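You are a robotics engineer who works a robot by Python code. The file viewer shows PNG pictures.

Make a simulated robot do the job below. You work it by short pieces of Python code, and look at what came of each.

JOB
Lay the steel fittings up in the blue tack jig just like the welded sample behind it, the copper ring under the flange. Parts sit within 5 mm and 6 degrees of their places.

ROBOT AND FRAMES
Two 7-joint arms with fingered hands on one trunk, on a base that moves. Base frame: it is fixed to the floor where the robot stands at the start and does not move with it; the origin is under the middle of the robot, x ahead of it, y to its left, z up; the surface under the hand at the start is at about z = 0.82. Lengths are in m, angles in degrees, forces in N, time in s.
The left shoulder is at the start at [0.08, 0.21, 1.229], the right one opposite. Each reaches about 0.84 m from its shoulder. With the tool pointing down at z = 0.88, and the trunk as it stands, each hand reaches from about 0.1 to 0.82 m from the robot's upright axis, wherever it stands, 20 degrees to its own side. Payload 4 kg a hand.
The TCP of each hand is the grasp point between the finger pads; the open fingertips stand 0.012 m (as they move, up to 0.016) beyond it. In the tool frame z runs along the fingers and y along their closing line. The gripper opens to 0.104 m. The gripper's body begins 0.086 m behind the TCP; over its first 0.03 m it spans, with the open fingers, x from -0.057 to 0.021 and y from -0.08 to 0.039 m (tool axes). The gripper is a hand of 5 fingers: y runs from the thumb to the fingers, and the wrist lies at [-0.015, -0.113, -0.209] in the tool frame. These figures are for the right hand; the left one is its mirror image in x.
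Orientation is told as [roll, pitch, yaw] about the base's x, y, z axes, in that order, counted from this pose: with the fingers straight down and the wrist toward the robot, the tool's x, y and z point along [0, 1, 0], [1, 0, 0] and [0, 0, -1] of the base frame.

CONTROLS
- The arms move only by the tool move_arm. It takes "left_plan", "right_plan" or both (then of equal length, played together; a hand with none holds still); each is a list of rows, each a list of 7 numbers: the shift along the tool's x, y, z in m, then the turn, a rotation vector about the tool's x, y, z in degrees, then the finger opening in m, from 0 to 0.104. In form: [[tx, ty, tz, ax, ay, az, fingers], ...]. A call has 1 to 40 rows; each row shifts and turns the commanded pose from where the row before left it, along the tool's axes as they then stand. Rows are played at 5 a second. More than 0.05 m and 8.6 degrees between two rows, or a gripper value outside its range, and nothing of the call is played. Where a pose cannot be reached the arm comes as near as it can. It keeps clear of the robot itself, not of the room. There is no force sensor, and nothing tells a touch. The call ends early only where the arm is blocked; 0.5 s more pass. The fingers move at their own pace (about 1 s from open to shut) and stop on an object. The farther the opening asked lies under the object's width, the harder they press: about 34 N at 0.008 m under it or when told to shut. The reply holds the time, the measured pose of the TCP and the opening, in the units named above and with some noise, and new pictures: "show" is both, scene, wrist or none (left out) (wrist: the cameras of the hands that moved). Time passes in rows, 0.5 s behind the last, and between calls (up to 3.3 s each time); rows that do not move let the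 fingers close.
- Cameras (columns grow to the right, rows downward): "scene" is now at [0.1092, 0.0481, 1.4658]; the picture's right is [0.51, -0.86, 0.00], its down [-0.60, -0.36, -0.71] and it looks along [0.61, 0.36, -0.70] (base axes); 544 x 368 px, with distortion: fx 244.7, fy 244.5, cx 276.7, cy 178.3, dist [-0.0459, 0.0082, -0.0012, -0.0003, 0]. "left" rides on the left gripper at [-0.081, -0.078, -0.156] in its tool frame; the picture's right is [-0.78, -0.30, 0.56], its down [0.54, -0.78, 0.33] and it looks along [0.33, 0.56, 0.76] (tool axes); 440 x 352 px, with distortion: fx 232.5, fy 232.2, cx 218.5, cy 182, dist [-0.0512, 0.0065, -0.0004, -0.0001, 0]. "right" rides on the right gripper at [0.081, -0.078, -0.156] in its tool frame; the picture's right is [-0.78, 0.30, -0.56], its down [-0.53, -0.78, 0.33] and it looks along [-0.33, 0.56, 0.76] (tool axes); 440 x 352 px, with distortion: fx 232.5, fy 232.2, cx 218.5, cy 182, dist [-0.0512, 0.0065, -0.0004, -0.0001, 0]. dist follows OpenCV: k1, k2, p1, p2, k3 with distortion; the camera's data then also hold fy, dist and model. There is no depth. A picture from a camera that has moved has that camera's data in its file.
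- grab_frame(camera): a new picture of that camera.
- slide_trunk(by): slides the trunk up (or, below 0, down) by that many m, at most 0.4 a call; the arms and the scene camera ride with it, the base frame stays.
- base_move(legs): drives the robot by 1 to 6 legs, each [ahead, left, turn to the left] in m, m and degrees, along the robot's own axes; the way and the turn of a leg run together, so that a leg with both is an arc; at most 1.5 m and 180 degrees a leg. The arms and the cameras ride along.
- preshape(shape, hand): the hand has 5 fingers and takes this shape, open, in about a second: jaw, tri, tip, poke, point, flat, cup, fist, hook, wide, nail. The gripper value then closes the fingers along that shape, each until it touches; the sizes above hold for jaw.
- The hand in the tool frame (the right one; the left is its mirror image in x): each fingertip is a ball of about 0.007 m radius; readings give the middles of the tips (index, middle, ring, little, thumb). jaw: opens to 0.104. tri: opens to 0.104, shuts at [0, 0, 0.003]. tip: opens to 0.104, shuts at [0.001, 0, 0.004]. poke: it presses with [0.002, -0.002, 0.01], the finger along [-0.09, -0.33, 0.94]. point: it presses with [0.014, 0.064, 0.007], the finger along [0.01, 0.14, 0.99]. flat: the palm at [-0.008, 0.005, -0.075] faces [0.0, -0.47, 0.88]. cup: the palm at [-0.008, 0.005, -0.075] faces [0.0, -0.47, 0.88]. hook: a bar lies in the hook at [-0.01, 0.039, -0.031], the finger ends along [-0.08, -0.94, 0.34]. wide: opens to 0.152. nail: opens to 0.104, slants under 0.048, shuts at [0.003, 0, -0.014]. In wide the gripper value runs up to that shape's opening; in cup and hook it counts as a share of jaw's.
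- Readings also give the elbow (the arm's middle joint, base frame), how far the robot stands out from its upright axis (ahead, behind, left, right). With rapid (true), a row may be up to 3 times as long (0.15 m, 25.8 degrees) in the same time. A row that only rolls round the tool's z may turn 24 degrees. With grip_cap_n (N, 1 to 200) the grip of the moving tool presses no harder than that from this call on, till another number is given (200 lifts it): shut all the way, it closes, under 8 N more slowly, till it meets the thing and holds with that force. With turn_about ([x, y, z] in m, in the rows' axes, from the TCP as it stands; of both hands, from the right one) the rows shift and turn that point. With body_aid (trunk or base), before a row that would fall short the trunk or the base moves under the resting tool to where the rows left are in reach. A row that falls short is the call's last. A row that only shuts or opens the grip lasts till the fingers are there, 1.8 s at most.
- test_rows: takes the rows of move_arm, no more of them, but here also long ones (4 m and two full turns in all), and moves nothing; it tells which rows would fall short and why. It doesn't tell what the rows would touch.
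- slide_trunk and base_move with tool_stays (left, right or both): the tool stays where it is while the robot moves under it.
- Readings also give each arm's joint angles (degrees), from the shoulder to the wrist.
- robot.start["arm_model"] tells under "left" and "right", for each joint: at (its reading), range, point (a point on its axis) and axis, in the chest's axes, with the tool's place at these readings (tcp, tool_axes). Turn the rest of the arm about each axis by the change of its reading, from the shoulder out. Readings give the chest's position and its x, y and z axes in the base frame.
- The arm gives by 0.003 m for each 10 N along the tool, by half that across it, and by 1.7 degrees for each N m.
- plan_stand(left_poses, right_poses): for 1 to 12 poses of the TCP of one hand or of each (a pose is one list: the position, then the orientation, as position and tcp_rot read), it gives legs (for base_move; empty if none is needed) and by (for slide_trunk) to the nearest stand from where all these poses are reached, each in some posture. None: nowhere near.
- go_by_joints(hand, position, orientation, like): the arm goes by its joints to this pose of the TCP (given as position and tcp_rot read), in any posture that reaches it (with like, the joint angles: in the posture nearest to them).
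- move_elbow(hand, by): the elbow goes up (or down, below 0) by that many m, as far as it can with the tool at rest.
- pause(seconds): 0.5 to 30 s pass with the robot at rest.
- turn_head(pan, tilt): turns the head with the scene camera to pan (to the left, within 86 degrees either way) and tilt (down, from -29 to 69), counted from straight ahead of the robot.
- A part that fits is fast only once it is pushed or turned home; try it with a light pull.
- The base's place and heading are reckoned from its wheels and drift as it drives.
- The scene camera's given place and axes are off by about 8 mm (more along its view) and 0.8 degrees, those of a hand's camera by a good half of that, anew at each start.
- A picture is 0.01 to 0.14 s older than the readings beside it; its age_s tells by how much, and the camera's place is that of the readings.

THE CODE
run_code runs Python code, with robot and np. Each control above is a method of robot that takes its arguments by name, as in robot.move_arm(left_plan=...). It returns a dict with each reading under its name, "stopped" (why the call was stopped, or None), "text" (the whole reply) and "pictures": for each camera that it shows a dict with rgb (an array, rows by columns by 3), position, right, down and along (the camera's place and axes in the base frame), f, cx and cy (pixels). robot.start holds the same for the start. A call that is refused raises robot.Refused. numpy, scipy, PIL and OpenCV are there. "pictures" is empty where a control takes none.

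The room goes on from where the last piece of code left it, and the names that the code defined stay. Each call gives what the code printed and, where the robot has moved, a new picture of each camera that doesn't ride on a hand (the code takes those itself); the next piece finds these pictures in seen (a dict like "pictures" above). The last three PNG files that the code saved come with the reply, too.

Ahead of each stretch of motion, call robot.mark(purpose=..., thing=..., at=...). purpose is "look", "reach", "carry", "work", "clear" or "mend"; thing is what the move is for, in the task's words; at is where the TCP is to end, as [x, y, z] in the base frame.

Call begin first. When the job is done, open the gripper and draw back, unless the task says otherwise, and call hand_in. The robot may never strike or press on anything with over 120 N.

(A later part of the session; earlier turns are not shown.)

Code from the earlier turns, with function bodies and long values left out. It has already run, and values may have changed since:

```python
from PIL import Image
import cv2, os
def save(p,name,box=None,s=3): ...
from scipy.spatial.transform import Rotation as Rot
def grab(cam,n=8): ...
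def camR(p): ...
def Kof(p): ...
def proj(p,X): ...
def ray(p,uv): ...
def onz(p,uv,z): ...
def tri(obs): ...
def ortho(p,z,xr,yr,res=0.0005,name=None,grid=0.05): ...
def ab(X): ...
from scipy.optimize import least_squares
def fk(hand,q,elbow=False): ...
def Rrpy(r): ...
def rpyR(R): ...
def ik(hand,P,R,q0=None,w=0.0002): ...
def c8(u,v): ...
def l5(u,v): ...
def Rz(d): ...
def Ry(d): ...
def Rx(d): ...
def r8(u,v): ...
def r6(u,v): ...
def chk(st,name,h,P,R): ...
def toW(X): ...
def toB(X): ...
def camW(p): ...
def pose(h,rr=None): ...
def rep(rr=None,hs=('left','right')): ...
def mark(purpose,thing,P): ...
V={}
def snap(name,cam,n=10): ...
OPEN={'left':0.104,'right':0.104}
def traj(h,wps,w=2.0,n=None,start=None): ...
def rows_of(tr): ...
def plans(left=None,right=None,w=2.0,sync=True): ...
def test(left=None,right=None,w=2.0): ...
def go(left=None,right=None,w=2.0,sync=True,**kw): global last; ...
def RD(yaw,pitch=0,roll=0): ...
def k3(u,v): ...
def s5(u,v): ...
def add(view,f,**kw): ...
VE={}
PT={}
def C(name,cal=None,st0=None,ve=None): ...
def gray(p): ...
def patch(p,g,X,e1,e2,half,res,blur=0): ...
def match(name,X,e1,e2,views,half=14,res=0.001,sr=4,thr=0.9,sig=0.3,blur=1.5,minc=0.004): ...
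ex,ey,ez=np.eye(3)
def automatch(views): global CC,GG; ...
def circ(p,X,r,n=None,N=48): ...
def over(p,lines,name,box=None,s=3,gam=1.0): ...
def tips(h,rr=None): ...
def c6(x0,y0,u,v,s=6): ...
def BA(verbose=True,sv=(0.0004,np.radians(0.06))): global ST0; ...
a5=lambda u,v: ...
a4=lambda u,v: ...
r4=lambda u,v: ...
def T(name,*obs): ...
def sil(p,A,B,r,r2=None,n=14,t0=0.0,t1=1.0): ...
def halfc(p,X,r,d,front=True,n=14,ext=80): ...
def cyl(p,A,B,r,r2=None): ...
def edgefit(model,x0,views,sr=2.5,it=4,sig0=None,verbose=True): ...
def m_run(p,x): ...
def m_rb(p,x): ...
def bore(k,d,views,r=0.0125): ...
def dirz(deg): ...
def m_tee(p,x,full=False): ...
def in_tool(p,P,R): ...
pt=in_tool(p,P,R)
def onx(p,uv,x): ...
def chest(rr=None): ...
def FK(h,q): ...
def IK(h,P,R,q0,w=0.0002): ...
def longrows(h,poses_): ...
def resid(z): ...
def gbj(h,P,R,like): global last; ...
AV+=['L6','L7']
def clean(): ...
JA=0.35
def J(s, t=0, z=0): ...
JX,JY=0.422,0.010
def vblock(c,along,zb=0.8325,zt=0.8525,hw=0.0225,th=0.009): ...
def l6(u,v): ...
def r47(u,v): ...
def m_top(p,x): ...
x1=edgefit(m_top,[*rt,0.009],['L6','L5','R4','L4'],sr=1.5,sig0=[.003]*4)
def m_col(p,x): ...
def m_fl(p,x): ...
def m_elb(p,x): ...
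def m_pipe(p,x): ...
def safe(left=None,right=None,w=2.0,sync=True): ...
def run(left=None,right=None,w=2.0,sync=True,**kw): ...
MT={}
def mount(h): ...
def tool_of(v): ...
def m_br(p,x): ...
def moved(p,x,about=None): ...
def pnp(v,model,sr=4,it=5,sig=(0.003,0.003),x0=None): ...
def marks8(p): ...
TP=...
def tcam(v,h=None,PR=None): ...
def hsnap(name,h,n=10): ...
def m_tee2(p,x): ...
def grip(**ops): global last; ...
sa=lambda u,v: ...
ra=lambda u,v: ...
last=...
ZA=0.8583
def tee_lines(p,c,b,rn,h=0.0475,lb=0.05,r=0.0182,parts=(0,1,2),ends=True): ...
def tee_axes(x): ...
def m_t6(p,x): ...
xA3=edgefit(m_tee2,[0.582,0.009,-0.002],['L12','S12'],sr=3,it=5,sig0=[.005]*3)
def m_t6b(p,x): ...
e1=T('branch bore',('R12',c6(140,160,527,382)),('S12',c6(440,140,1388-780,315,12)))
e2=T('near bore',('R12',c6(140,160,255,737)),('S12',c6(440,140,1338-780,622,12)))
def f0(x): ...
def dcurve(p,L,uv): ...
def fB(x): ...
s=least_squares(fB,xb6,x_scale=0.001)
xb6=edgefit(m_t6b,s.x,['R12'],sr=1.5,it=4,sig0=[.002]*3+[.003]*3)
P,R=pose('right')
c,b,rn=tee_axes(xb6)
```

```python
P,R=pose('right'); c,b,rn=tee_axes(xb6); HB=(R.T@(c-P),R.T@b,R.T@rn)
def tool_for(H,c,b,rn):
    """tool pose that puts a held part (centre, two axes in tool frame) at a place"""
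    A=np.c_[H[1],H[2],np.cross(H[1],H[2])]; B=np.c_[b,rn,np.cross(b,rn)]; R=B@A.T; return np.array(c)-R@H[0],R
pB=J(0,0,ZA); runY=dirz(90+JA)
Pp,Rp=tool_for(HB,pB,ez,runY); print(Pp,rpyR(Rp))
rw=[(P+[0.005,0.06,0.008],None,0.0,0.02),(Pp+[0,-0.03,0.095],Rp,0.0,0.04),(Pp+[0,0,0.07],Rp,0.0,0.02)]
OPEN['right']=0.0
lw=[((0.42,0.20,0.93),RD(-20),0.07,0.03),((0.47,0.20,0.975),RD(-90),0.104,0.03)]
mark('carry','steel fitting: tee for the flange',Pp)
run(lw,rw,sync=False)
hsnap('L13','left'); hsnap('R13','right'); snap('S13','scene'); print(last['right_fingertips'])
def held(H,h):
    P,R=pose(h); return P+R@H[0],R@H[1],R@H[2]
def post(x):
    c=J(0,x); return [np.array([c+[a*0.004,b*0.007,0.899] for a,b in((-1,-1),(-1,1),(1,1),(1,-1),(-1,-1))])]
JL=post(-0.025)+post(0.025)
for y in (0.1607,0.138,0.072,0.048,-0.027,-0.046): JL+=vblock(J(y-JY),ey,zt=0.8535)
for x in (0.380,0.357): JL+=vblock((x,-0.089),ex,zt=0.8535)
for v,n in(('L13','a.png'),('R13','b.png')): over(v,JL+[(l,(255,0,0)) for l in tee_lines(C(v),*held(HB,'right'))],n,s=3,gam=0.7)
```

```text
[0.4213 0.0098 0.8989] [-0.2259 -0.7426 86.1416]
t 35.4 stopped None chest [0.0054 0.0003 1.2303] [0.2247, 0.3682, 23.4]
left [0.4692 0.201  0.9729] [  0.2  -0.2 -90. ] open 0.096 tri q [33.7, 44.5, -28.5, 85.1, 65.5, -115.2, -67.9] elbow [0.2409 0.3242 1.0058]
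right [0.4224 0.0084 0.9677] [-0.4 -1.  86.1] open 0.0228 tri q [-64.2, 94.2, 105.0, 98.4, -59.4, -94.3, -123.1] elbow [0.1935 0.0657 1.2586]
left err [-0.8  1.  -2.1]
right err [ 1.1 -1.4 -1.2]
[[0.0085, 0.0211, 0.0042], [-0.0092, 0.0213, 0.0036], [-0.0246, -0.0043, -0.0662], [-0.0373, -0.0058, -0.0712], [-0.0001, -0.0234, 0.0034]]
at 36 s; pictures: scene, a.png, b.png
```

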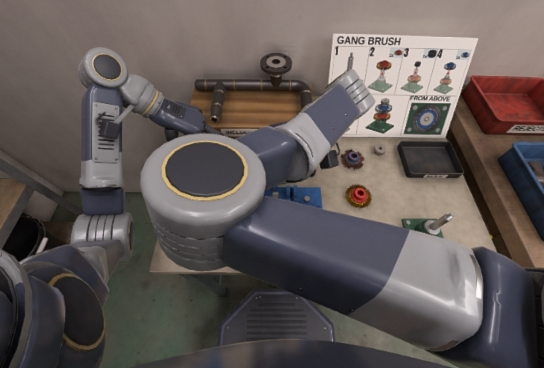

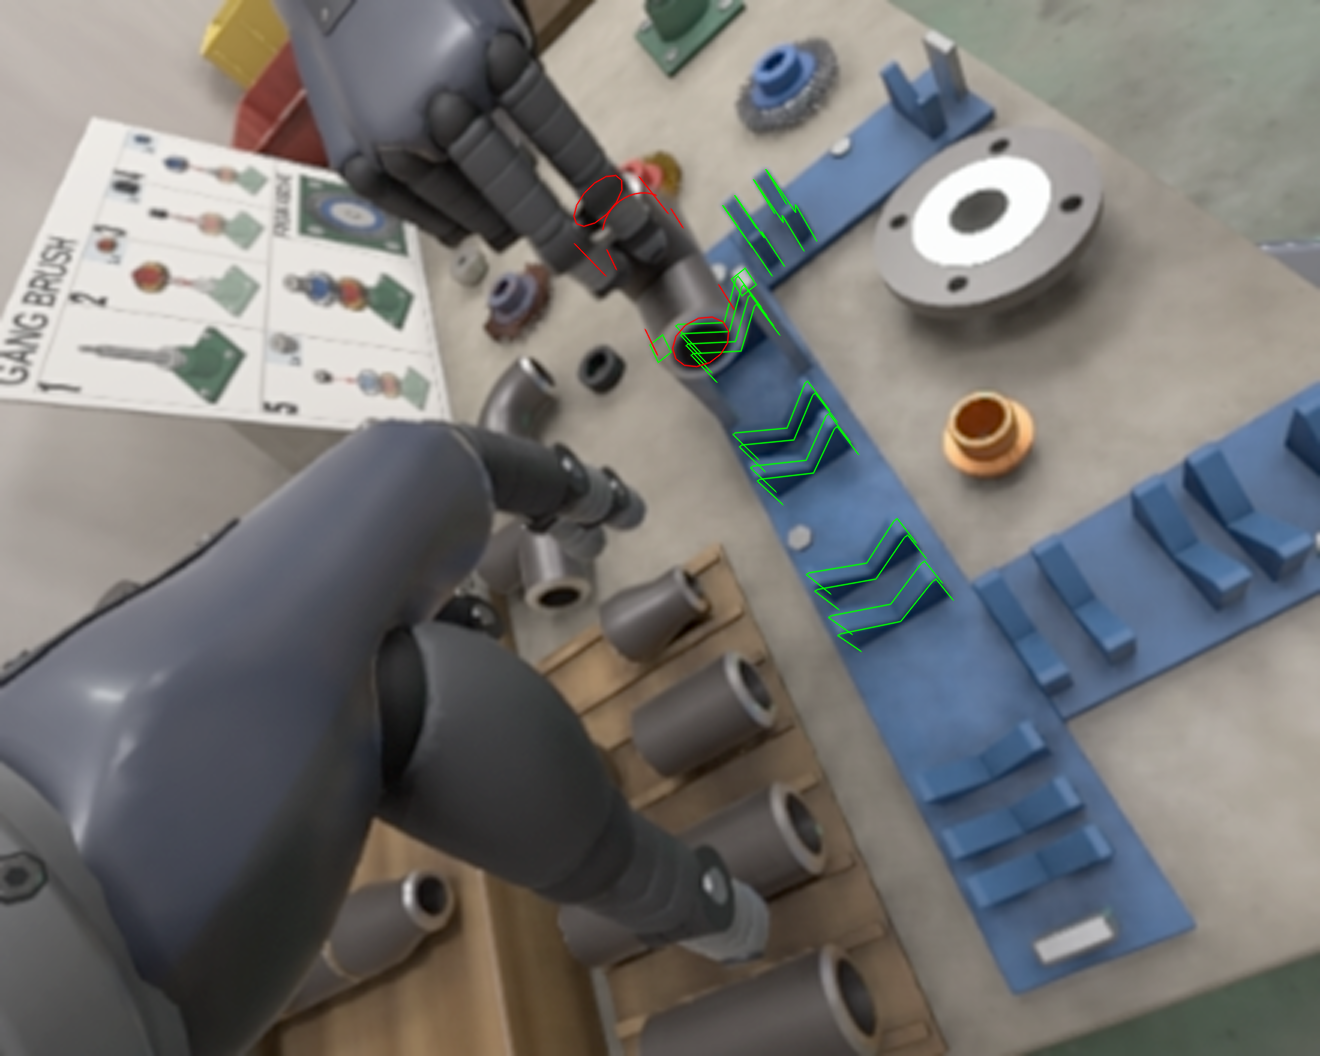

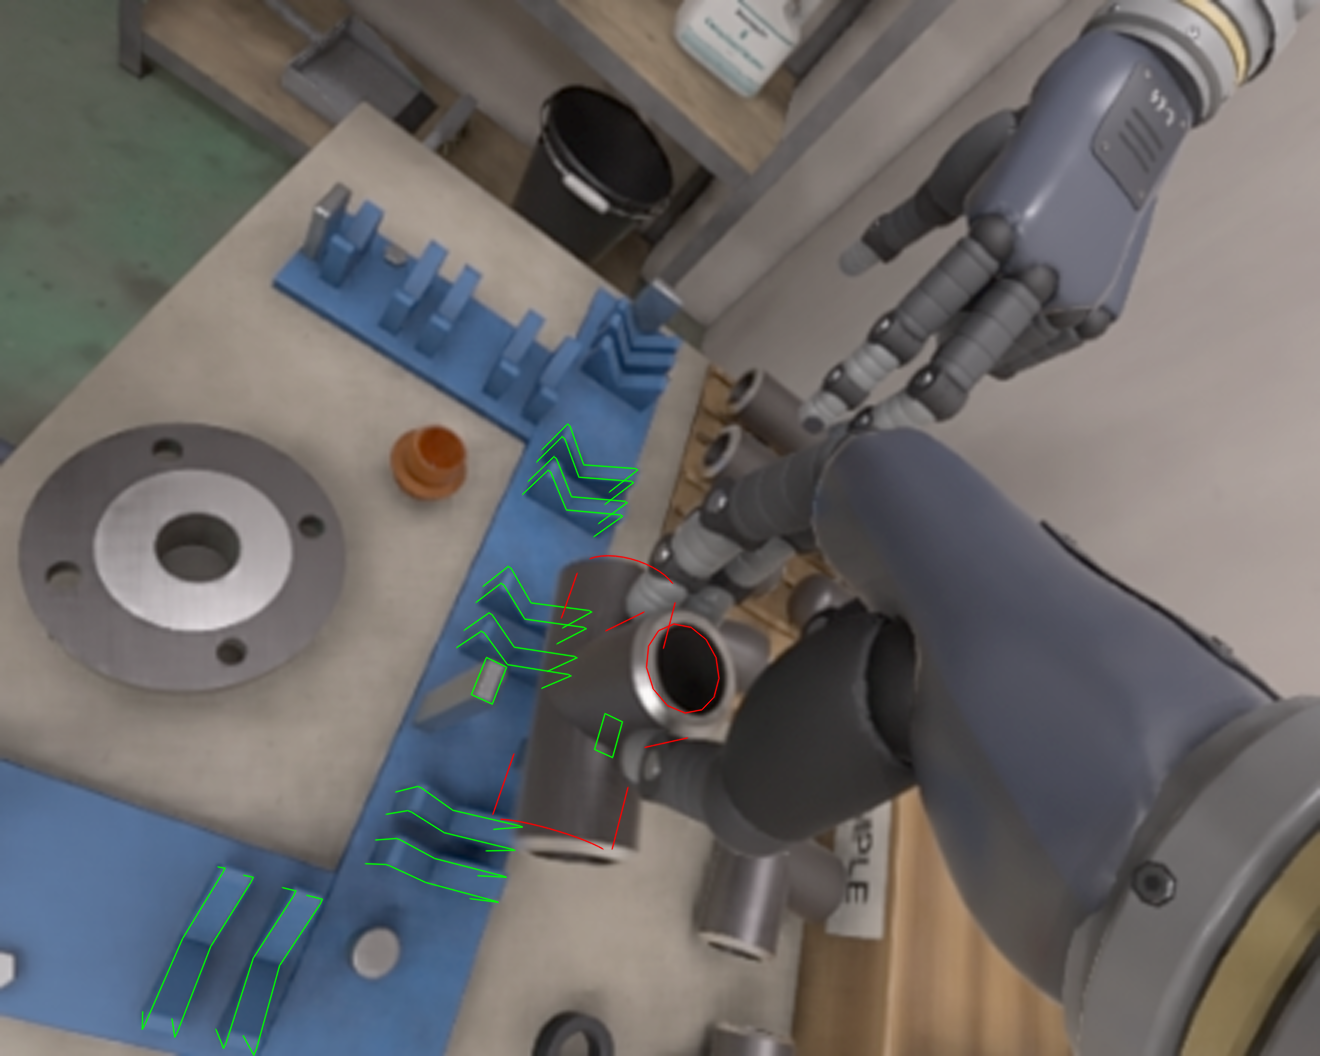

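```python
def rebase(v):
    h=V[v]['cam']; P,R=TP[v]; Q=R@MT[h][1]; V[v].update(position=P+R@mount(h),right=Q[:,0],down=Q[:,1],along=Q[:,2]); VE.pop(v,None)
for v in TP: rebase(v)
add('L13',k3,hexM=(799,537),hexR=(840,146),fc=(978,210),fNR=(998,147),fNL=(1070,203),fFL=(957,284),fFR=(898,220),RLn=(1193,924),RLf=(1017,992),inL=(1065,718),pTR=(92,118),RBnl=(993,111))
add('R13',k3,pin=(377,952),fc=(197,547),fFL=(310,525),fFR=(231,651),fNL=(166,448),fNR=(62,573),LBnr=(275,283),inR=(337,869))
add('L12',k3,hexM=(949,459))
for v,uv in(('L12',(861,712)),('L6',(878,903)),('R13',(528,439)),('L5',(803,617)),('R4',(95,603))): add(v,k3,inL2=uv)
AV+=['L12','L13','R13','R8','R12']; automatch(AV); BA(False,sv=(0.0008,np.radians(0.12))); clean(); BA(True,sv=(0.0008,np.radians(0.12)))
def hsnap(name,h,n=10):
    p=camW(grab(h,n)); p['stand']=1; V[name]=p; TP[name]=pose(h); rebase(name); return C(name)
for k in ['hexL','hexM','hexR','pin','fc','sf','RRf','inR','inL','inL2']: print(k,PT[k])
```

```text
78 46
scene [-6.8  4.  -0.4] [-0.55  0.2  -0.39] sd [1.  1.4 1.2] [0.11 0.09 0.09]
left [ 1.6 -1.2  3.3] [ 0.32  0.36 -0.08] sd [0.5 0.6 0.8] [0.09 0.09 0.08]
right [-2.8 -1.8 -8. ] [-0.18 -0.   -0.03] sd [0.6 0.6 0.9] [0.09 0.1  0.08]
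tips [-0.5  0.1  1.1  1.2  0.6 -0.2  0.4 -0.1]
scene [-6.8  4.  -0.4] [-0.55  0.2  -0.39] sd [1.  1.4 1.2] [0.11 0.09 0.09]
left [ 1.6 -1.2  3.3] [ 0.32  0.36 -0.08] sd [0.5 0.6 0.8] [0.09 0.09 0.08]
right [-2.8 -1.8 -8. ] [-0.18 -0.   -0.03] sd [0.6 0.6 0.9] [0.09 0.1  0.08]
tips [-0.4  0.1  1.1  1.2  0.6 -0.2  0.4 -0.1]
L0 26 med 0.16 max 0.50 T0_22 [ 0.3 -0.1  0. ] [-0.05 -0.01 -0.01]
L12 2 med 0.32 max 0.39 inL2 [-0.4 -0.  -0.2] [-0.01  0.03  0.02]
L13 79 med 0.09 max 0.68 fNR [0.  0.5 0.6] [ 0.03 -0.12 -0.03]
L4 76 med 0.12 max 0.98 RBnr [ 0.3 -0.   0.3] [-0.13  0.07  0.02]
L5 92 med 0.10 max 0.86 inL2 [-0.4 -0.7  0.1] [-0.03  0.02  0.06]
L6 76 med 0.07 max 1.08 sf [ 0.7 -0.5  0.2] [ 0.05 -0.05 -0.06]
L7 7 med 0.13 max 0.33 T8_17 [-0.1  0.1 -0.2] [ 0.02  0.02 -0.02]
R0 62 med 0.11 max 0.74 T9_0 [-0.1  0.3 -0. ] [ 0.04 -0.01  0.04]
R12 62 med 0.12 max 1.21 T8_17 [ 0.4 -0.2 -0.1] [-0.09 -0.    0.07]
R13 10 med 0.37 max 0.80 LBnr [-0.1  0.  -0.3] [-0.03  0.02 -0.  ]
R2 2 med 0.18 max 0.20 hexM [-0.1  0.4 -0. ] [0.06 0.02 0.01]
R3 4 med 0.26 max 0.31 T12_9 [-0.   0.3 -0.2] [ 0.06  0.   -0.02]
R4 34 med 0.10 max 0.86 inL2 [-0.1  0.6  0.1] [ 0.04  0.01 -0.08]
R5 80 med 0.08 max 0.97 T9_9 [-0.5 -0.9 -0.3] [ 0.04 -0.02 -0.08]
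R8 54 med 0.12 max 1.34 T7_8 [0.  0.3 0.1] [-0.13 -0.01  0.09]
S0 121 med 0.11 max 0.58 T0_22 [-0.1 -0.1 -0.2] [-0.02  0.03 -0.03]
S1 92 med 0.10 max 0.61 T1_7 [-0.1 -0.   0.1] [0.   0.03 0.02]
S2 118 med 0.08 max 1.22 T0_22 [ 0.3  0.6 -0. ] [-0.   -0.02  0.04]
S4 61 med 0.07 max 0.76 P0_6 [ 0.1  0.2 -0.1] [ 0.   -0.02  0.01]
S5 130 med 0.10 max 0.78 T10_8 [-0.2 -0.5  0.2] [ 0.02 -0.01 -0.04]
hexL [0.2831 0.2193 0.8304]
hexM [0.4433 0.1034 0.8302]
hexR [ 0.3072 -0.1117  0.8299]
pin [ 0.4109 -0.0782  0.8406]
fc [0.2922 0.0228 0.8552]
sf [0.8102 0.0113 0.9891]
RRf [ 0.4537 -0.1207  0.8244]
inR [ 0.3889 -0.0569  0.8259]
inL [0.3875 0.229  0.8234]
inL2 [0.3875 0.1642 0.8255]
at 36 s; pictures: none, as the robot has not moved
```

```python
def seg(a,b,n=5): return np.linspace(a,b,n+2)[1:-1]
RUNB=[0.2765,0.257,0.2345,0.1607,0.138,0.072,0.048,-0.027,-0.046]
def vtop(c,a,zb,zt,th=0.009,hw=0.0225):
    a=np.array(a,float); w=np.cross(ez,a); c=np.array([c[0],c[1],0]); k=zt-zb; L=[]
    for sg in(1,-1):
        for s in(1,-1): L.append(seg(c+sg*th/2*a+zb*ez,c+sg*th/2*a+s*k*w+zt*ez,4))
    L.append(seg(c-th/2*a+zb*ez,c+th/2*a+zb*ez,3))
    for s in(1,-1): L.append(seg(c-th/2*a+s*hw*w+zt*ez,c+th/2*a+s*hw*w+zt*ez,3))
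    return L
def fitblock(c,a,views,hide=()):
    a=np.array(a,float)
    return edgefit(lambda p,x:vtop(x[:2],a,x[2],x[3],x[4],x[5]),[c[0],c[1],0.8328,0.8532,0.009,0.0228],views,sr=1.5,sig0=[.002,.002,.001,.001,.0006,.0006],verbose=False)
BL={}
for n,y,vs in [('r1',0.2765,['L13','L5']),('r2',0.257,['L13','L5']),('r3',0.2345,['L13','L5','R4']),('r4',0.1607,['L13','L12','L6','R4','L5']),('r5',0.138,['L13','L12','L6','R4','L5']),('r6',0.072,['L13','L12','L6','R4']),('r7',0.048,['L13','L12','L6','R4']),('r8',-0.027,['R13','R4']),('r9',-0.046,['R13','R4'])]:
    BL[n]=fitblock(J(y-JY),ey,vs); print(n,BL[n])
for n,x,y,vs in [('e1',0.380,-0.089,['R13','R4','L6']),('e2',0.357,-0.089,['R13','R4','L6']),('b1',0.384,0.197,['L13','L5','L6']),('b2',0.3605,0.197,['L13','L5','L6','L12']),('b3',0.3205,0.197,['L13','L5','L12']),('b4',0.3005,0.197,['L13','L5'])]:
    BL[n]=fitblock((x,y),ex,vs); print(n,BL[n])
def m_post(p,x): 
    c=np.array(x[:3]); q=[c+[a*x[3],b*x[4],0] for a,b in((-1,-1),(-1,1),(1,1),(1,-1),(-1,-1))]; return [seg(q[i],q[i+1],4) for i in range(4)]
pn=edgefit(m_post,[0.397,0.0098,0.899,0.004,0.007],['R13','L13','R4','L6'],sr=1.5,sig0=[.002]*5)
pf=edgefit(m_post,[0.447,0.0098,0.899,0.004,0.007],['L12','R4','L6','L5'],sr=1.5,sig0=[.002]*5)
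Image.fromarray(np.hstack([over('R13',[],None,(150,170,270,300),6,0.6),over('L13',[],None,(180,40,290,170),6,0.6)])).save('a.png')
```

```text
r1 [0.4209 0.2767 0.8329 0.8531 0.009  0.0227]
r2 [0.4208 0.2541 0.8331 0.8526 0.0098 0.0227]
r3 [0.4211 0.2337 0.8343 0.8526 0.01   0.0232]
r4 [0.4214 0.1614 0.8335 0.8523 0.0104 0.0232]
r5 [0.4216 0.1365 0.833  0.8521 0.0097 0.0232]
r6 [0.4218 0.0701 0.8339 0.8521 0.0101 0.0231]
r7 [0.4219 0.0452 0.833  0.8519 0.0091 0.0233]
r8 [ 0.4229 -0.0267  0.8329  0.8536  0.0101  0.0242]
r9 [ 0.4222 -0.0463  0.8343  0.8524  0.0104  0.0229]
e1 [ 0.3789 -0.0895  0.8324  0.8516  0.0102  0.0226]
e2 [ 0.3551 -0.0897  0.8341  0.852   0.0097  0.0227]
b1 [0.3832 0.1975 0.8333 0.8529 0.0099 0.0229]
b2 [0.3588 0.1973 0.8339 0.8522 0.0096 0.023 ]
b3 [0.3194 0.1972 0.8325 0.8523 0.0101 0.023 ]
b4 [0.3001 0.1974 0.8333 0.8531 0.0097 0.0229]
[0.3969 0.0092 0.8997 0.0042 0.0071] mad 0.14
[0.4478 0.0095 0.9003 0.0037 0.0073] mad 0.17
at 36 s; pictures: a.png
```

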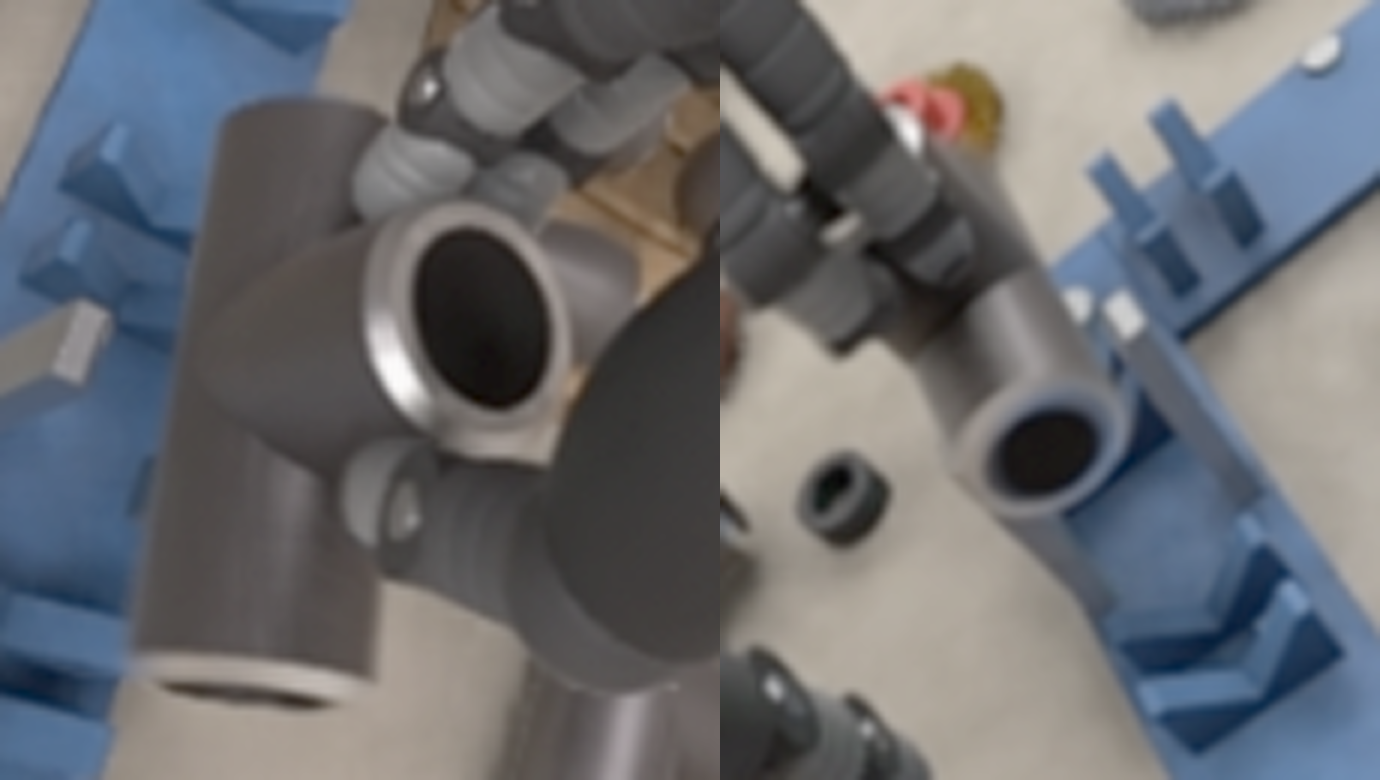

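```python
JX,JY,JA=0.4222,0.0094,0.3; ZA=0.8587; HT=0.048
def fB(x):
    p=C('R13'); c,b,rn=tee_axes(x); d=rn*np.sign(rn@(p['position']-c)); k=lambda u,v:c6(150,170,u,v)
    a=sil(p,c-0.06*d,c+0.06*d,0.018,n=20); a.sort(key=lambda l:proj(p,l)[:,0].mean())
    o=[dcurve(p,circ(p,c+0.05*b,0.0122,b,N=90),k(*u)) for u in[(468,226),(497,410),(414,305),(554,335)]]
    o+=list(0.5*(proj(p,c+HT*d)-k(247,694)))
    o+=[dcurve(p,a[0],k(*u)) for u in[(132,655),(175,375),(218,135)]]+[dcurve(p,a[1],k(*u)) for u in[(378,670),(380,600)]]
    o+=[dcurve(p,halfc(p,c-0.0445*d,0.018,d,n=40),k(290,97))]
    q=C('L13'); o+=[dcurve(q,circ(q,c-HT*d,0.0122,d,N=90),c6(180,40,u-720,v)) for u,v in[(1055,411),(1040,497),(997,460),(1098,448)]]
    return np.array(o)
def tee_axes(x):   # b near +z, run near +y
    Q=Rot.from_rotvec(np.radians(np.array(x[3:6])*1000)).as_matrix(); return np.array(x[:3]),Q[:,2],Q[:,1]
s=least_squares(fB,[0.422,0.009,0.927,0,0,0.01],x_scale=0.001); print(s.x,np.round(s.fun,1))
def m_t6c(p,x):
    c,b,rn=tee_axes(x); d=rn*np.sign(rn@(p['position']-c))
    if p['cam']=='left': return [circ(p,c+HT*d,0.0122,d,N=24),circ(p,c+0.0447*d,0.018,d,N=24)]+sil(p,c+0.025*d,c+0.043*d,0.018,n=6)
    a=sil(p,c-0.04*d,c+0.04*d,0.018,n=20); a.sort(key=lambda l:proj(p,l)[:,0].mean())
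    return [circ(p,c+0.05*b,0.0122,b,N=24),halfc(p,c+0.0467*b,0.018,b,ext=60),halfc(p,c+0.0447*d,0.018,d,ext=70),halfc(p,c-0.0447*d,0.018,d,ext=40),a[0],a[1][-4:]]
xb7=edgefit(m_t6c,s.x,['R13','L13'],sr=1.5,it=4,sig0=[.002]*3+[.003]*3)
xb8=edgefit(m_t6c,s.x,['R13'],sr=1.5,it=4,sig0=[.002]*3+[.003]*3)
Image.fromarray(np.hstack([over('R13',m_t6c(C('R13'),xb7),None,(150,170,270,300),6,0.6),over('L13',m_t6c(C('L13'),xb7),None,(180,40,290,170),6,0.6)])).save('a.png')
P,R=pose('right'); c,b,rn=tee_axes(xb7); print('in tool',R.T@(c-P),R.T@b,R.T@rn); print(c,b,rn)
print([np.round([(X-c)@b,(X-c)@rn,(X-c)@np.cross(b,rn)],4) for X in tips('right')[[0,1,4]]])
```

```text
[ 0.4255  0.0081  0.9249 -0.0031  0.0018  0.0073] [ 0.8  1.4  0.4  0.5  0.   0.3 -0.1  1.5  2.  -1.  -0.   1.2  2.  -0.6 -2.3  1.6]
[ 0.4242  0.0081  0.9259 -0.0021  0.0018  0.0089] mad 0.20
[ 0.4239  0.008   0.9261 -0.0022  0.002   0.0091] mad 0.20
in tool [-0.0016 -0.0009  0.0418] [-0.0325  0.0575 -0.9978] [0.2217 0.9739 0.0489]
[0.4242 0.0081 0.9259] [0.0282 0.0382 0.9989] [-0.1546  0.9874 -0.0334]
[array([0.0384, 0.0218, 0.0067]), array([ 0.0396,  0.018 , -0.0106]), array([ 0.0369, -0.0235,  0.0081])]
at 36 s; pictures: a.png
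```

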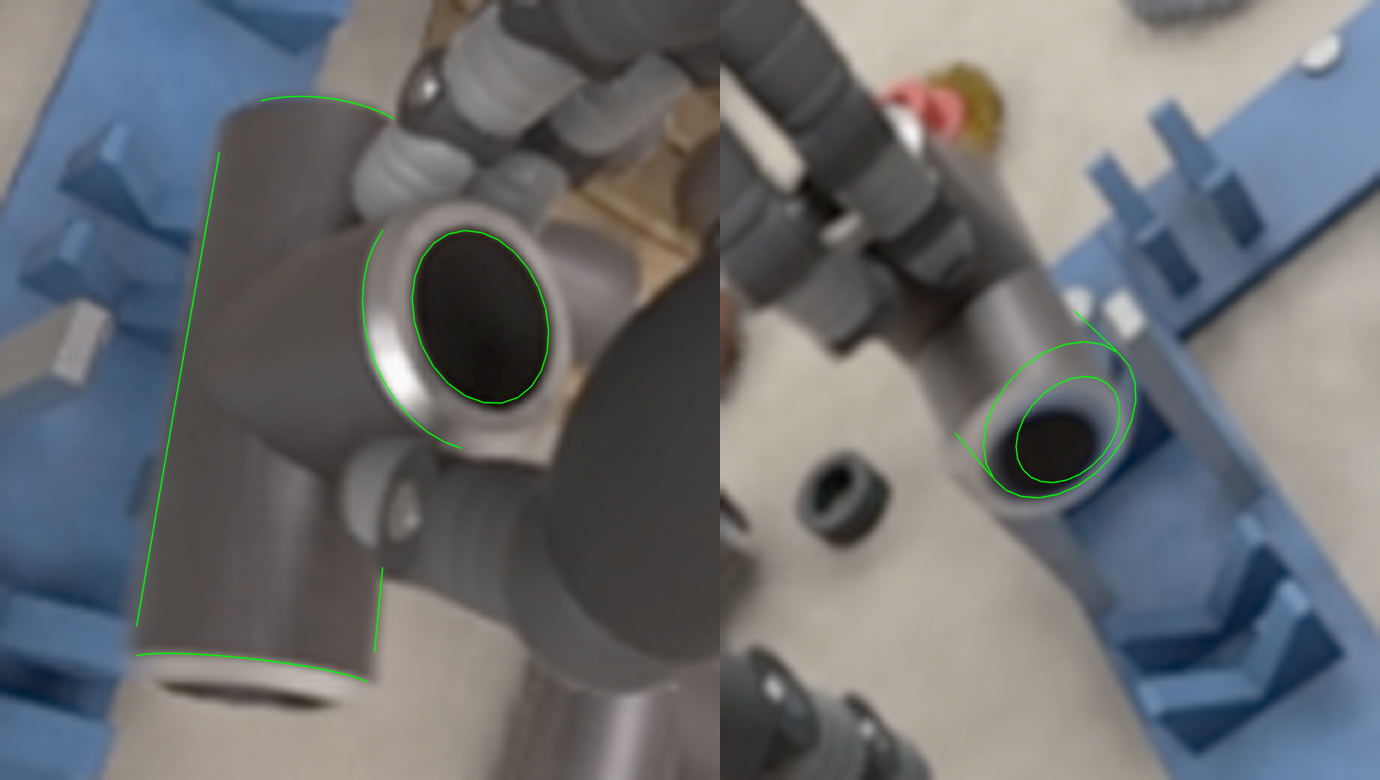

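```python
hsnap('L14','left'); hsnap('R14','right'); VE['L14']=VE['L13']; VE['R14']=VE['R13']
Image.fromarray(np.hstack([over('R14',m_t6c(C('R14'),xb7),None,(150,170,270,300),6,0.6),over('L14',m_t6c(C('L14'),xb7),None,(180,40,290,170),6,0.6)])).save('a.png')
print(np.abs(V['R14']['rgb'].astype(int)-V['R13']['rgb'])[170:300,150:270].mean(),np.abs(V['L14']['rgb'].astype(int)-V['L13']['rgb'])[40:170,180:290].mean())
```

```text
9.640213675213674 3.054918414918415
at 38 s; pictures: a.png
```

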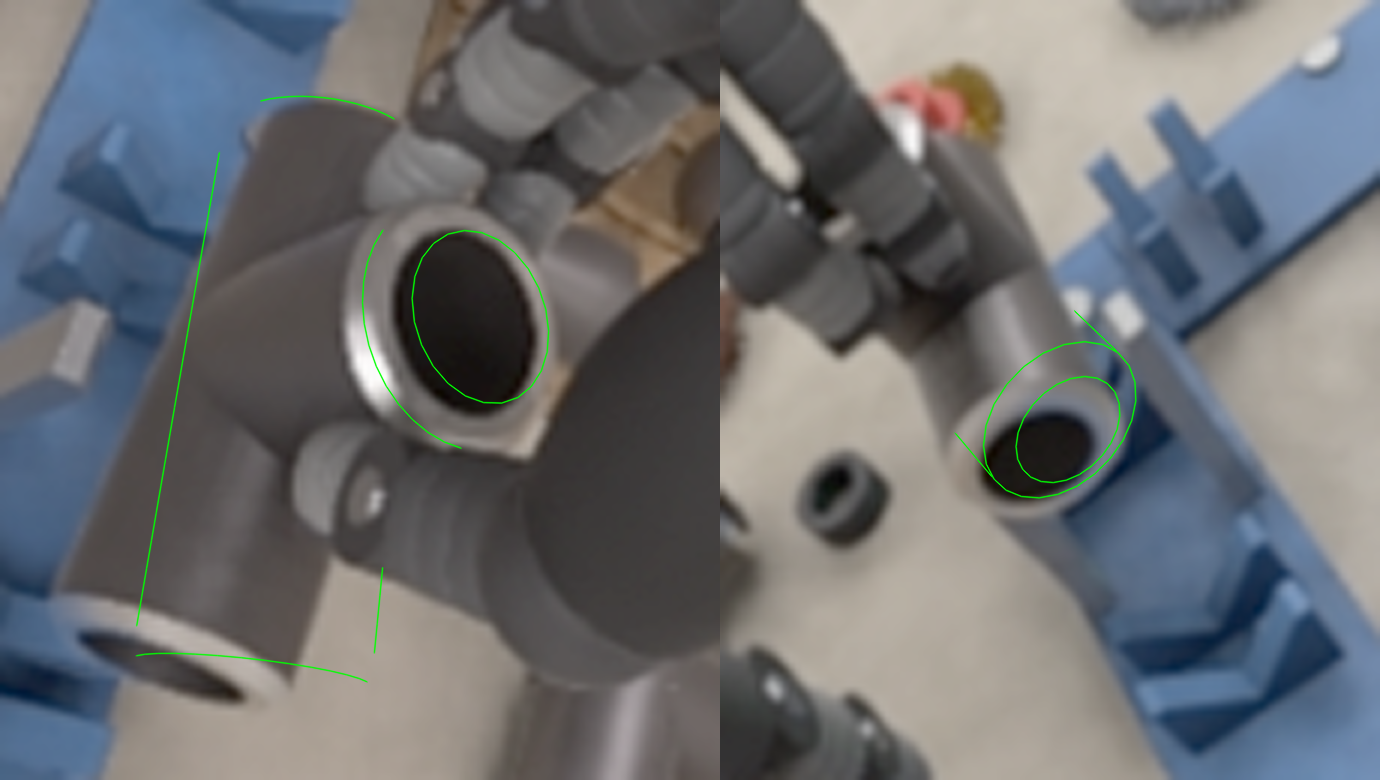

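```python
grip(right=0.019)
a=robot.grab_frame(camera='right')['pictures']['right']['rgb']
hsnap('L14','left',3); hsnap('R14','right',3); VE['L14']=VE['L13']; VE['R14']=VE['R13']
print(np.abs(V['R14']['rgb'].astype(int)-a)[170:300,150:270].mean())
Image.fromarray(np.hstack([over('R14',m_t6c(C('R14'),xb7),None,(150,170,270,300),6,0.6),over('L14',m_t6c(C('L14'),xb7),None,(180,40,290,170),6,0.6)])).save('a.png')
```

```text
t 41.2 stopped None chest [0.0053 0.0004 1.2303] [0.2247, 0.3682, 23.4]
right [0.4222 0.0085 0.9677] [-0.4 -1.  86.1] open 0.0246 tri q [-64.2, 94.2, 105.0, 98.4, -59.4, -94.3, -123.1] elbow [0.1935 0.0657 1.2586]
[[ 0.008   0.0208  0.004 ]
 [-0.0085  0.0207  0.0036]
 [ 0.0051 -0.024   0.0033]]
8.497777777777777
at 41 s; pictures: scene, a.png
```

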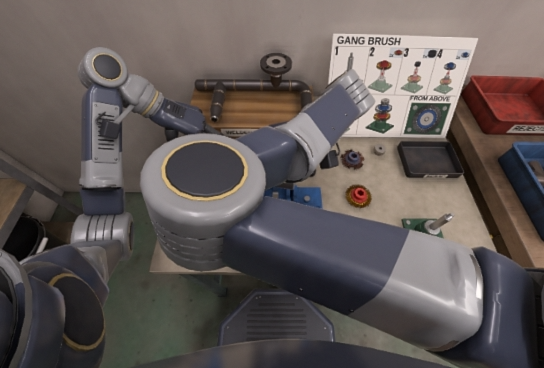

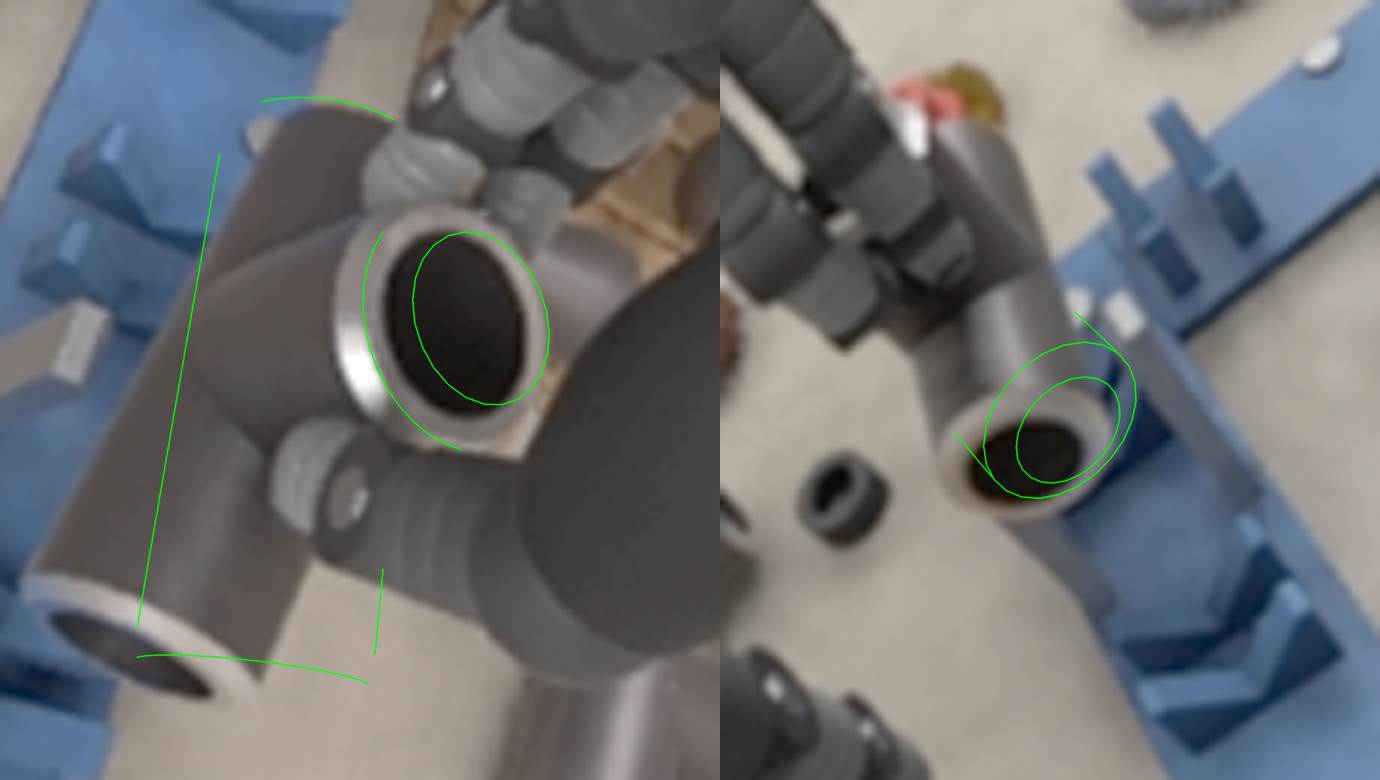

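```python
fr=[robot.grab_frame(camera='right')['pictures']['right']['rgb'] for i in range(4)]
hsnap('L15','left',3); hsnap('R15','right',3); VE['L15']=VE['L13']; VE['R15']=VE['R13']
Image.fromarray(np.hstack([cv2.resize(a[170:300,150:270],None,fx=4,fy=4,interpolation=cv2.INTER_CUBIC) for a in (V['R14']['rgb'],fr[0],V['R15']['rgb'])])).save('a.png')
```

```text
at 43 s; pictures: a.png
```

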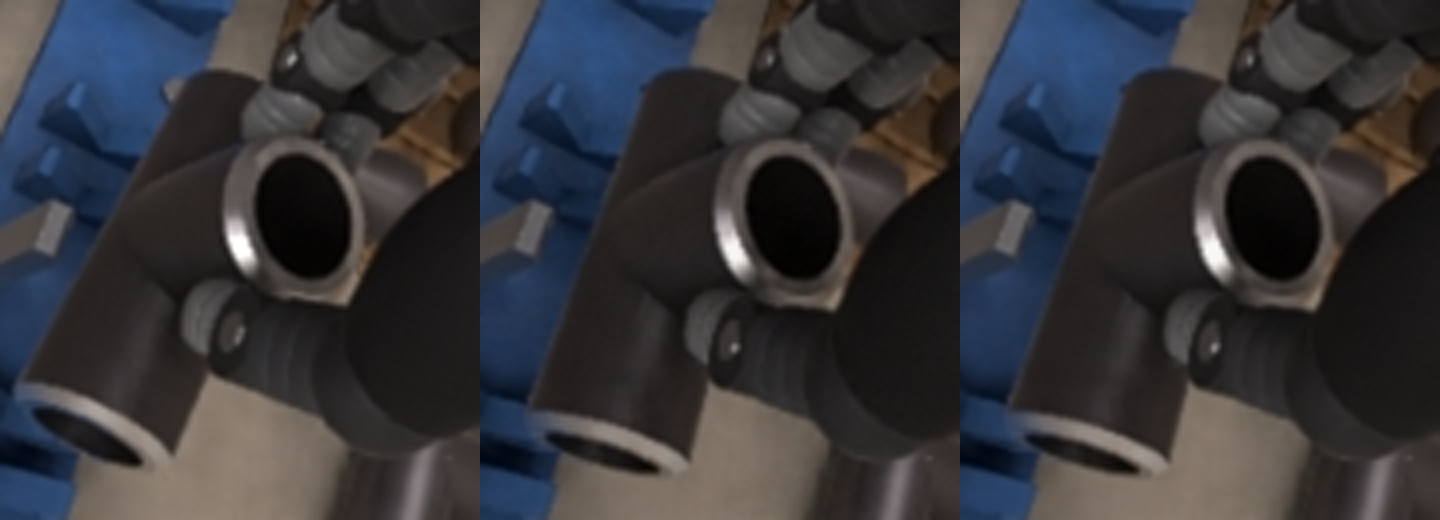

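```python
hsnap('L16','left',6); hsnap('R16','right',6); VE['L16']=VE['L13']; VE['R16']=VE['R13']
x=edgefit(m_t6c,[0.4225,0.0085,0.9265,0,0,0.0],['R16','L16'],sr=3,it=3,sig0=[.002]*3+[.003,.003,.01])
xb7=edgefit(m_t6c,x,['R16','L16'],sr=1.5,it=4,sig0=[.002]*3+[.003]*3)
xb8=edgefit(m_t6c,x,['R16'],sr=1.5,it=4,sig0=[.002]*3+[.003]*3)
Image.fromarray(np.hstack([over('R16',m_t6c(C('R16'),xb7),None,(150,170,270,300),6,0.6),over('L16',m_t6c(C('L16'),xb7),None,(180,40,290,170),6,0.6)])).save('a.png')
P,R=pose('right'); c,b,rn=tee_axes(xb7); HB=(R.T@(c-P),R.T@b,R.T@rn); print(HB,c,b,rn)
print(np.abs(V['R16']['rgb'].astype(int)-V['R15']['rgb'])[170:300,150:270].mean())
```

```text
[ 0.4223  0.0077  0.925  -0.0012  0.0024 -0.0019] mad 0.20
[ 0.4223  0.0077  0.925  -0.0011  0.0024 -0.0018] mad 0.15
[ 0.4222  0.0076  0.9255 -0.0011  0.0023 -0.0019] mad 0.17
(array([ 0.0001, -0.0015,  0.0427]), array([-0.0472,  0.0391, -0.9981]), array([0.0365, 0.9986, 0.0374])) [0.4223 0.0077 0.925 ] [0.0416 0.0189 0.999 ] [ 0.0318  0.9993 -0.0202]
1.5233974358974358
at 46 s; pictures: a.png
```

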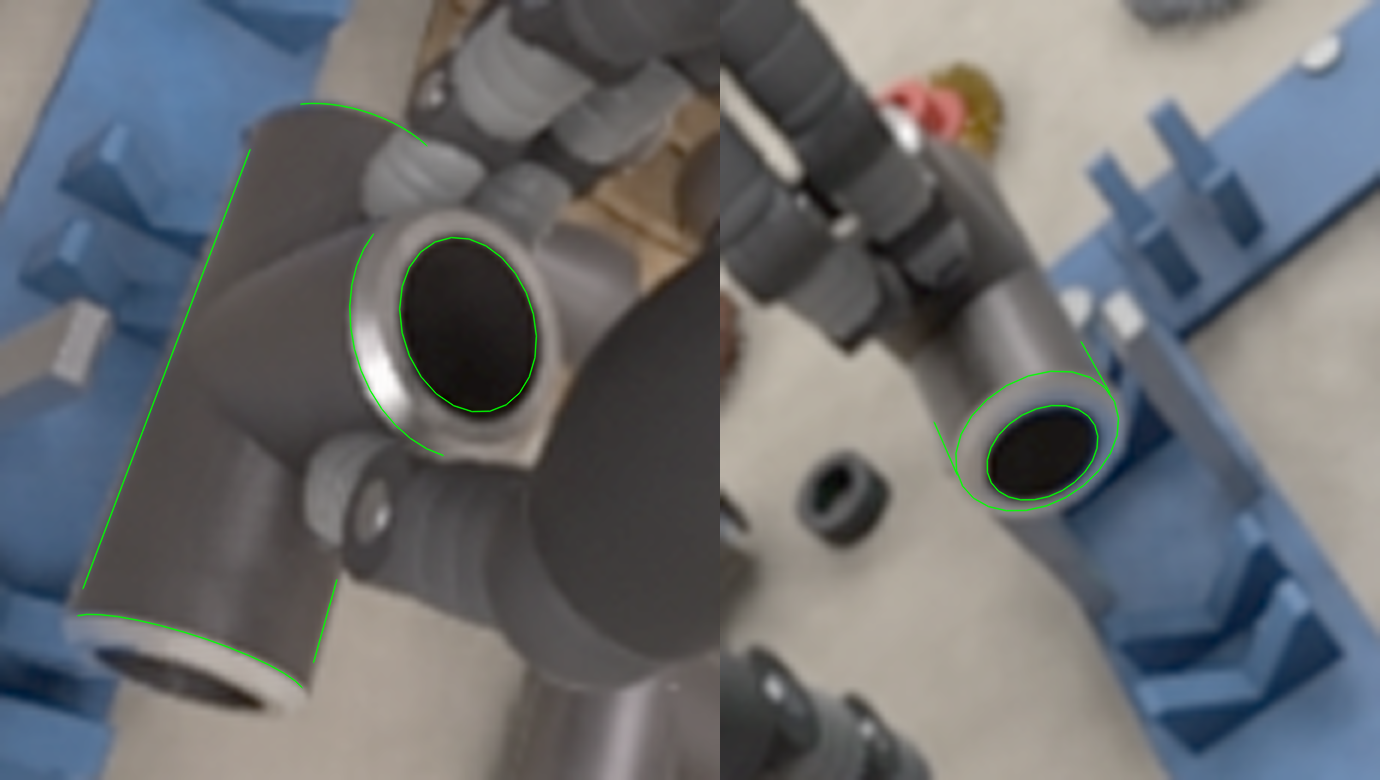

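```python
pB=J(0,0,ZA); runY=dirz(90+JA)
Pp,Rp=tool_for(HB,pB,ez,runY); print(Pp,rpyR(Rp))
mark('carry','steel fitting: tee for the flange',Pp)
run(None,[(Pp+[0,0,0.05],Rp,None,0.012),(Pp+[0,0,0.012],Rp,None,0.014),(Pp,Rp,None,0.005)],w=1.5)
print(last['right_fingertips'])
hsnap('L17','left',6); hsnap('R17','right',6); VE['L17']=VE['L13']; VE['R17']=VE['R13']
x=edgefit(m_t6c,[*pB,0,0,JA/1000],['R17','L17'],sr=2.5,it=3,sig0=[.002]*3+[.003,.003,.003])
xb9=edgefit(m_t6c,x,['R17','L17'],sr=1.5,it=4,sig0=[.002]*3+[.003]*3)
def jig_lines():
    L=[]
    for c in(pn,pf): L+=[np.array([c[:3]+[a*0.004,b*0.007,0] for a,b in((-1,-1),(-1,1),(1,1),(1,-1),(-1,-1))])]
    for n,x in BL.items(): L+=vblock(x[:2],ey if n[0]=='r' else ex,zb=0.8333,zt=0.8526,hw=0.023,th=0.01)
    return [(l,(255,255,0)) for l in L]
Image.fromarray(np.hstack([over('R17',m_t6c(C('R17'),xb9)+jig_lines()[:2],None,(130,160,270,310),5,0.6),over('L17',m_t6c(C('L17'),xb9)+jig_lines()[:2],None,(180,40,320,190),5,0.6)])).save('a.png')
```

```text
[0.4203 0.0093 0.9014] [-2.7075 -2.2423 88.3112]
t 47.8 stopped None chest [ 0.0052 -0.0006  1.2277] [0.2247, 0.3682, 23.4]
right [0.4199 0.0106 0.9045] [-2.6 -1.9 88.2] open 0.025 tri q [-62.9, 87.1, 112.5, 96.4, -51.1, -90.0, -130.8] elbow [0.2036 0.0646 1.2206]
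right err [-0.4  1.3  3.1]
[[0.0081, 0.0208, 0.0037], [-0.0087, 0.0216, 0.0034], [-0.0246, -0.0043, -0.0662], [-0.0373, -0.0058, -0.0712], [-0.0009, -0.0245, 0.0027]]
[ 0.4206  0.0099  0.8631  0.0002  0.0004 -0.0007] mad 0.35
[ 0.4205  0.0098  0.8632  0.0002  0.0004 -0.0007] mad 0.22
at 48 s; pictures: scene, a.png
```

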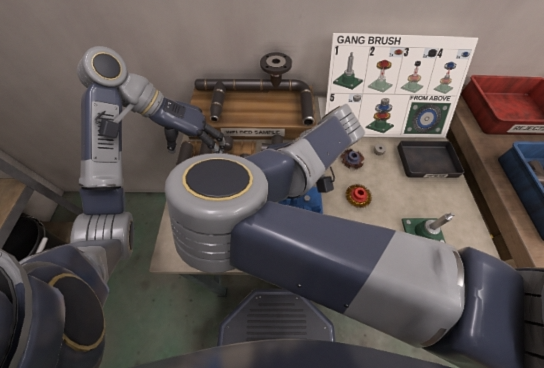

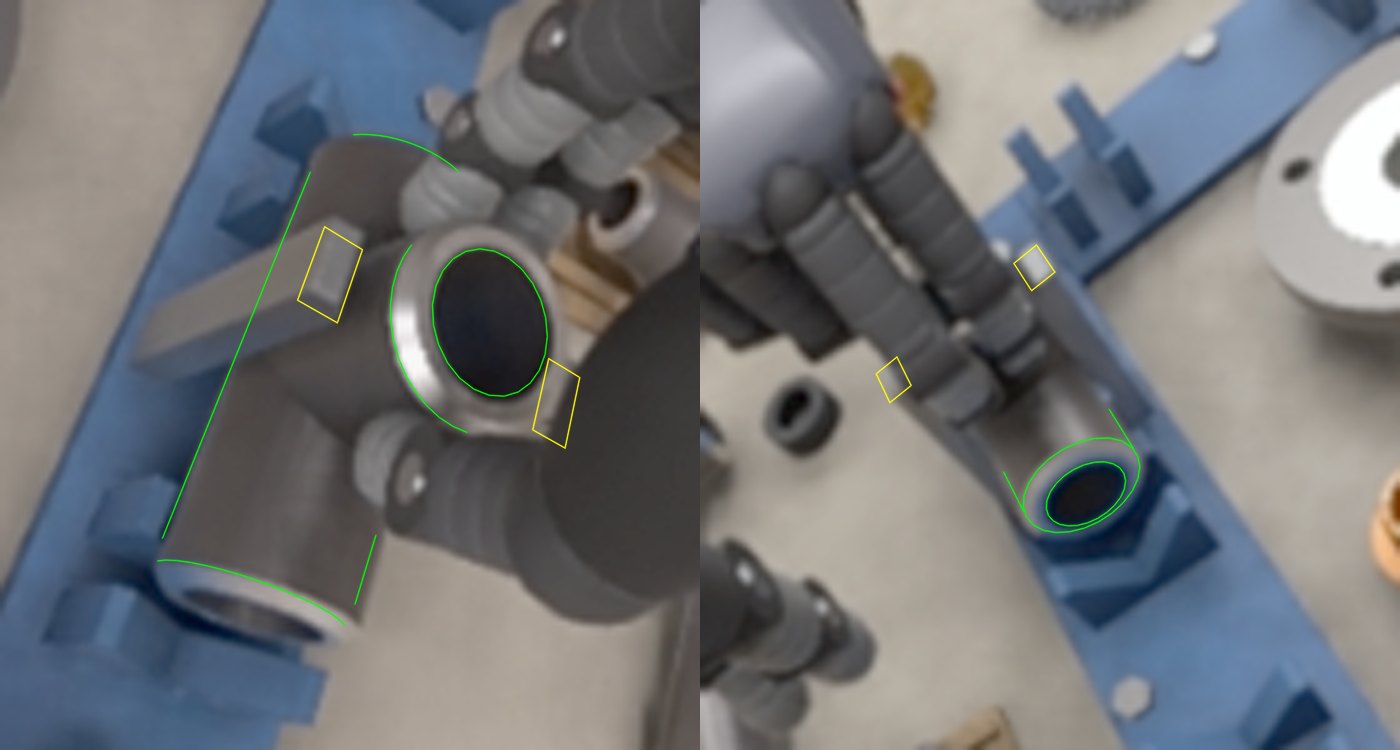

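```python
def hexl(c,r=0.0055): return circ(None,np.array(c),r,ez,N=12)
def blk(*ns):
    L=[]
    for n in ns: x=BL[n]; L+=vtop(x[:2],ey if n[0]=='r' else ex,x[2],x[3],x[4],x[5])
    return L
def flange_marks():
    c=PT['fc']; return [circ(None,c,0.0123,ez,N=24)]+[circ(None,PT[k],0.0041,ez,N=12) for k in('fNR','fNL','fFL','fFR')]
def ring_marks(): return [circ(None,np.array(xring[:3]),xring[3],ez,N=20)]
xring=edgefit(m_top,x1,['L6','L5','L12','L13','R13'],sr=1.5,sig0=[.003]*4)
xpin=edgefit(m_top,[*PT['pin'],0.0075],['L6','R4','R13'],sr=1.5,sig0=[.003]*4)
def loc(v,L,sr=3):
    VE.pop(v,None); x=pnp(v,lambda p:L,sr=sr,sig=(0.001,0.002)); VE[v]=x
hsnap('L17','left',6); hsnap('R17','right',6)
loc('L17',blk('r1','r2','r3','r4','r5','r6','b1','b2','b3','e2')+flange_marks()+ring_marks()+m_post(None,pn))
loc('R17',blk('r4','r5','b1','b2')+flange_marks()+ring_marks()+m_post(None,pn)+[circ(None,xpin[:3],xpin[3],ez,N=20)])
xb9=edgefit(m_t6c,xb9,['R17','L17'],sr=1.5,it=4,sig0=[.002]*3+[.003]*3)
over('R17',m_t6c(C('R17'),xb9)+jig_lines()+flange_marks(),'a.png',(0,90,280,352),5,0.6);over('L17',m_t6c(C('L17'),xb9)+jig_lines(),'b.png',(180,40,380,240),6,0.6)
```

```text
[0.3489 0.1144 0.8511 0.0099] mad 0.26
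[ 0.4109 -0.0785  0.8412  0.0079] mad 0.09
L17 shift mm [0.4 0.4 1.1] turn [ 0.07 -0.04 -0.05]
R17 shift mm [-0.5 -2.6 -2. ] turn [ 0.19 -0.01 -0.14]
[ 0.4204  0.008   0.8615 -0.0004  0.0006 -0.0007] mad 0.26
at 50 s; pictures: a.png, b.png
```

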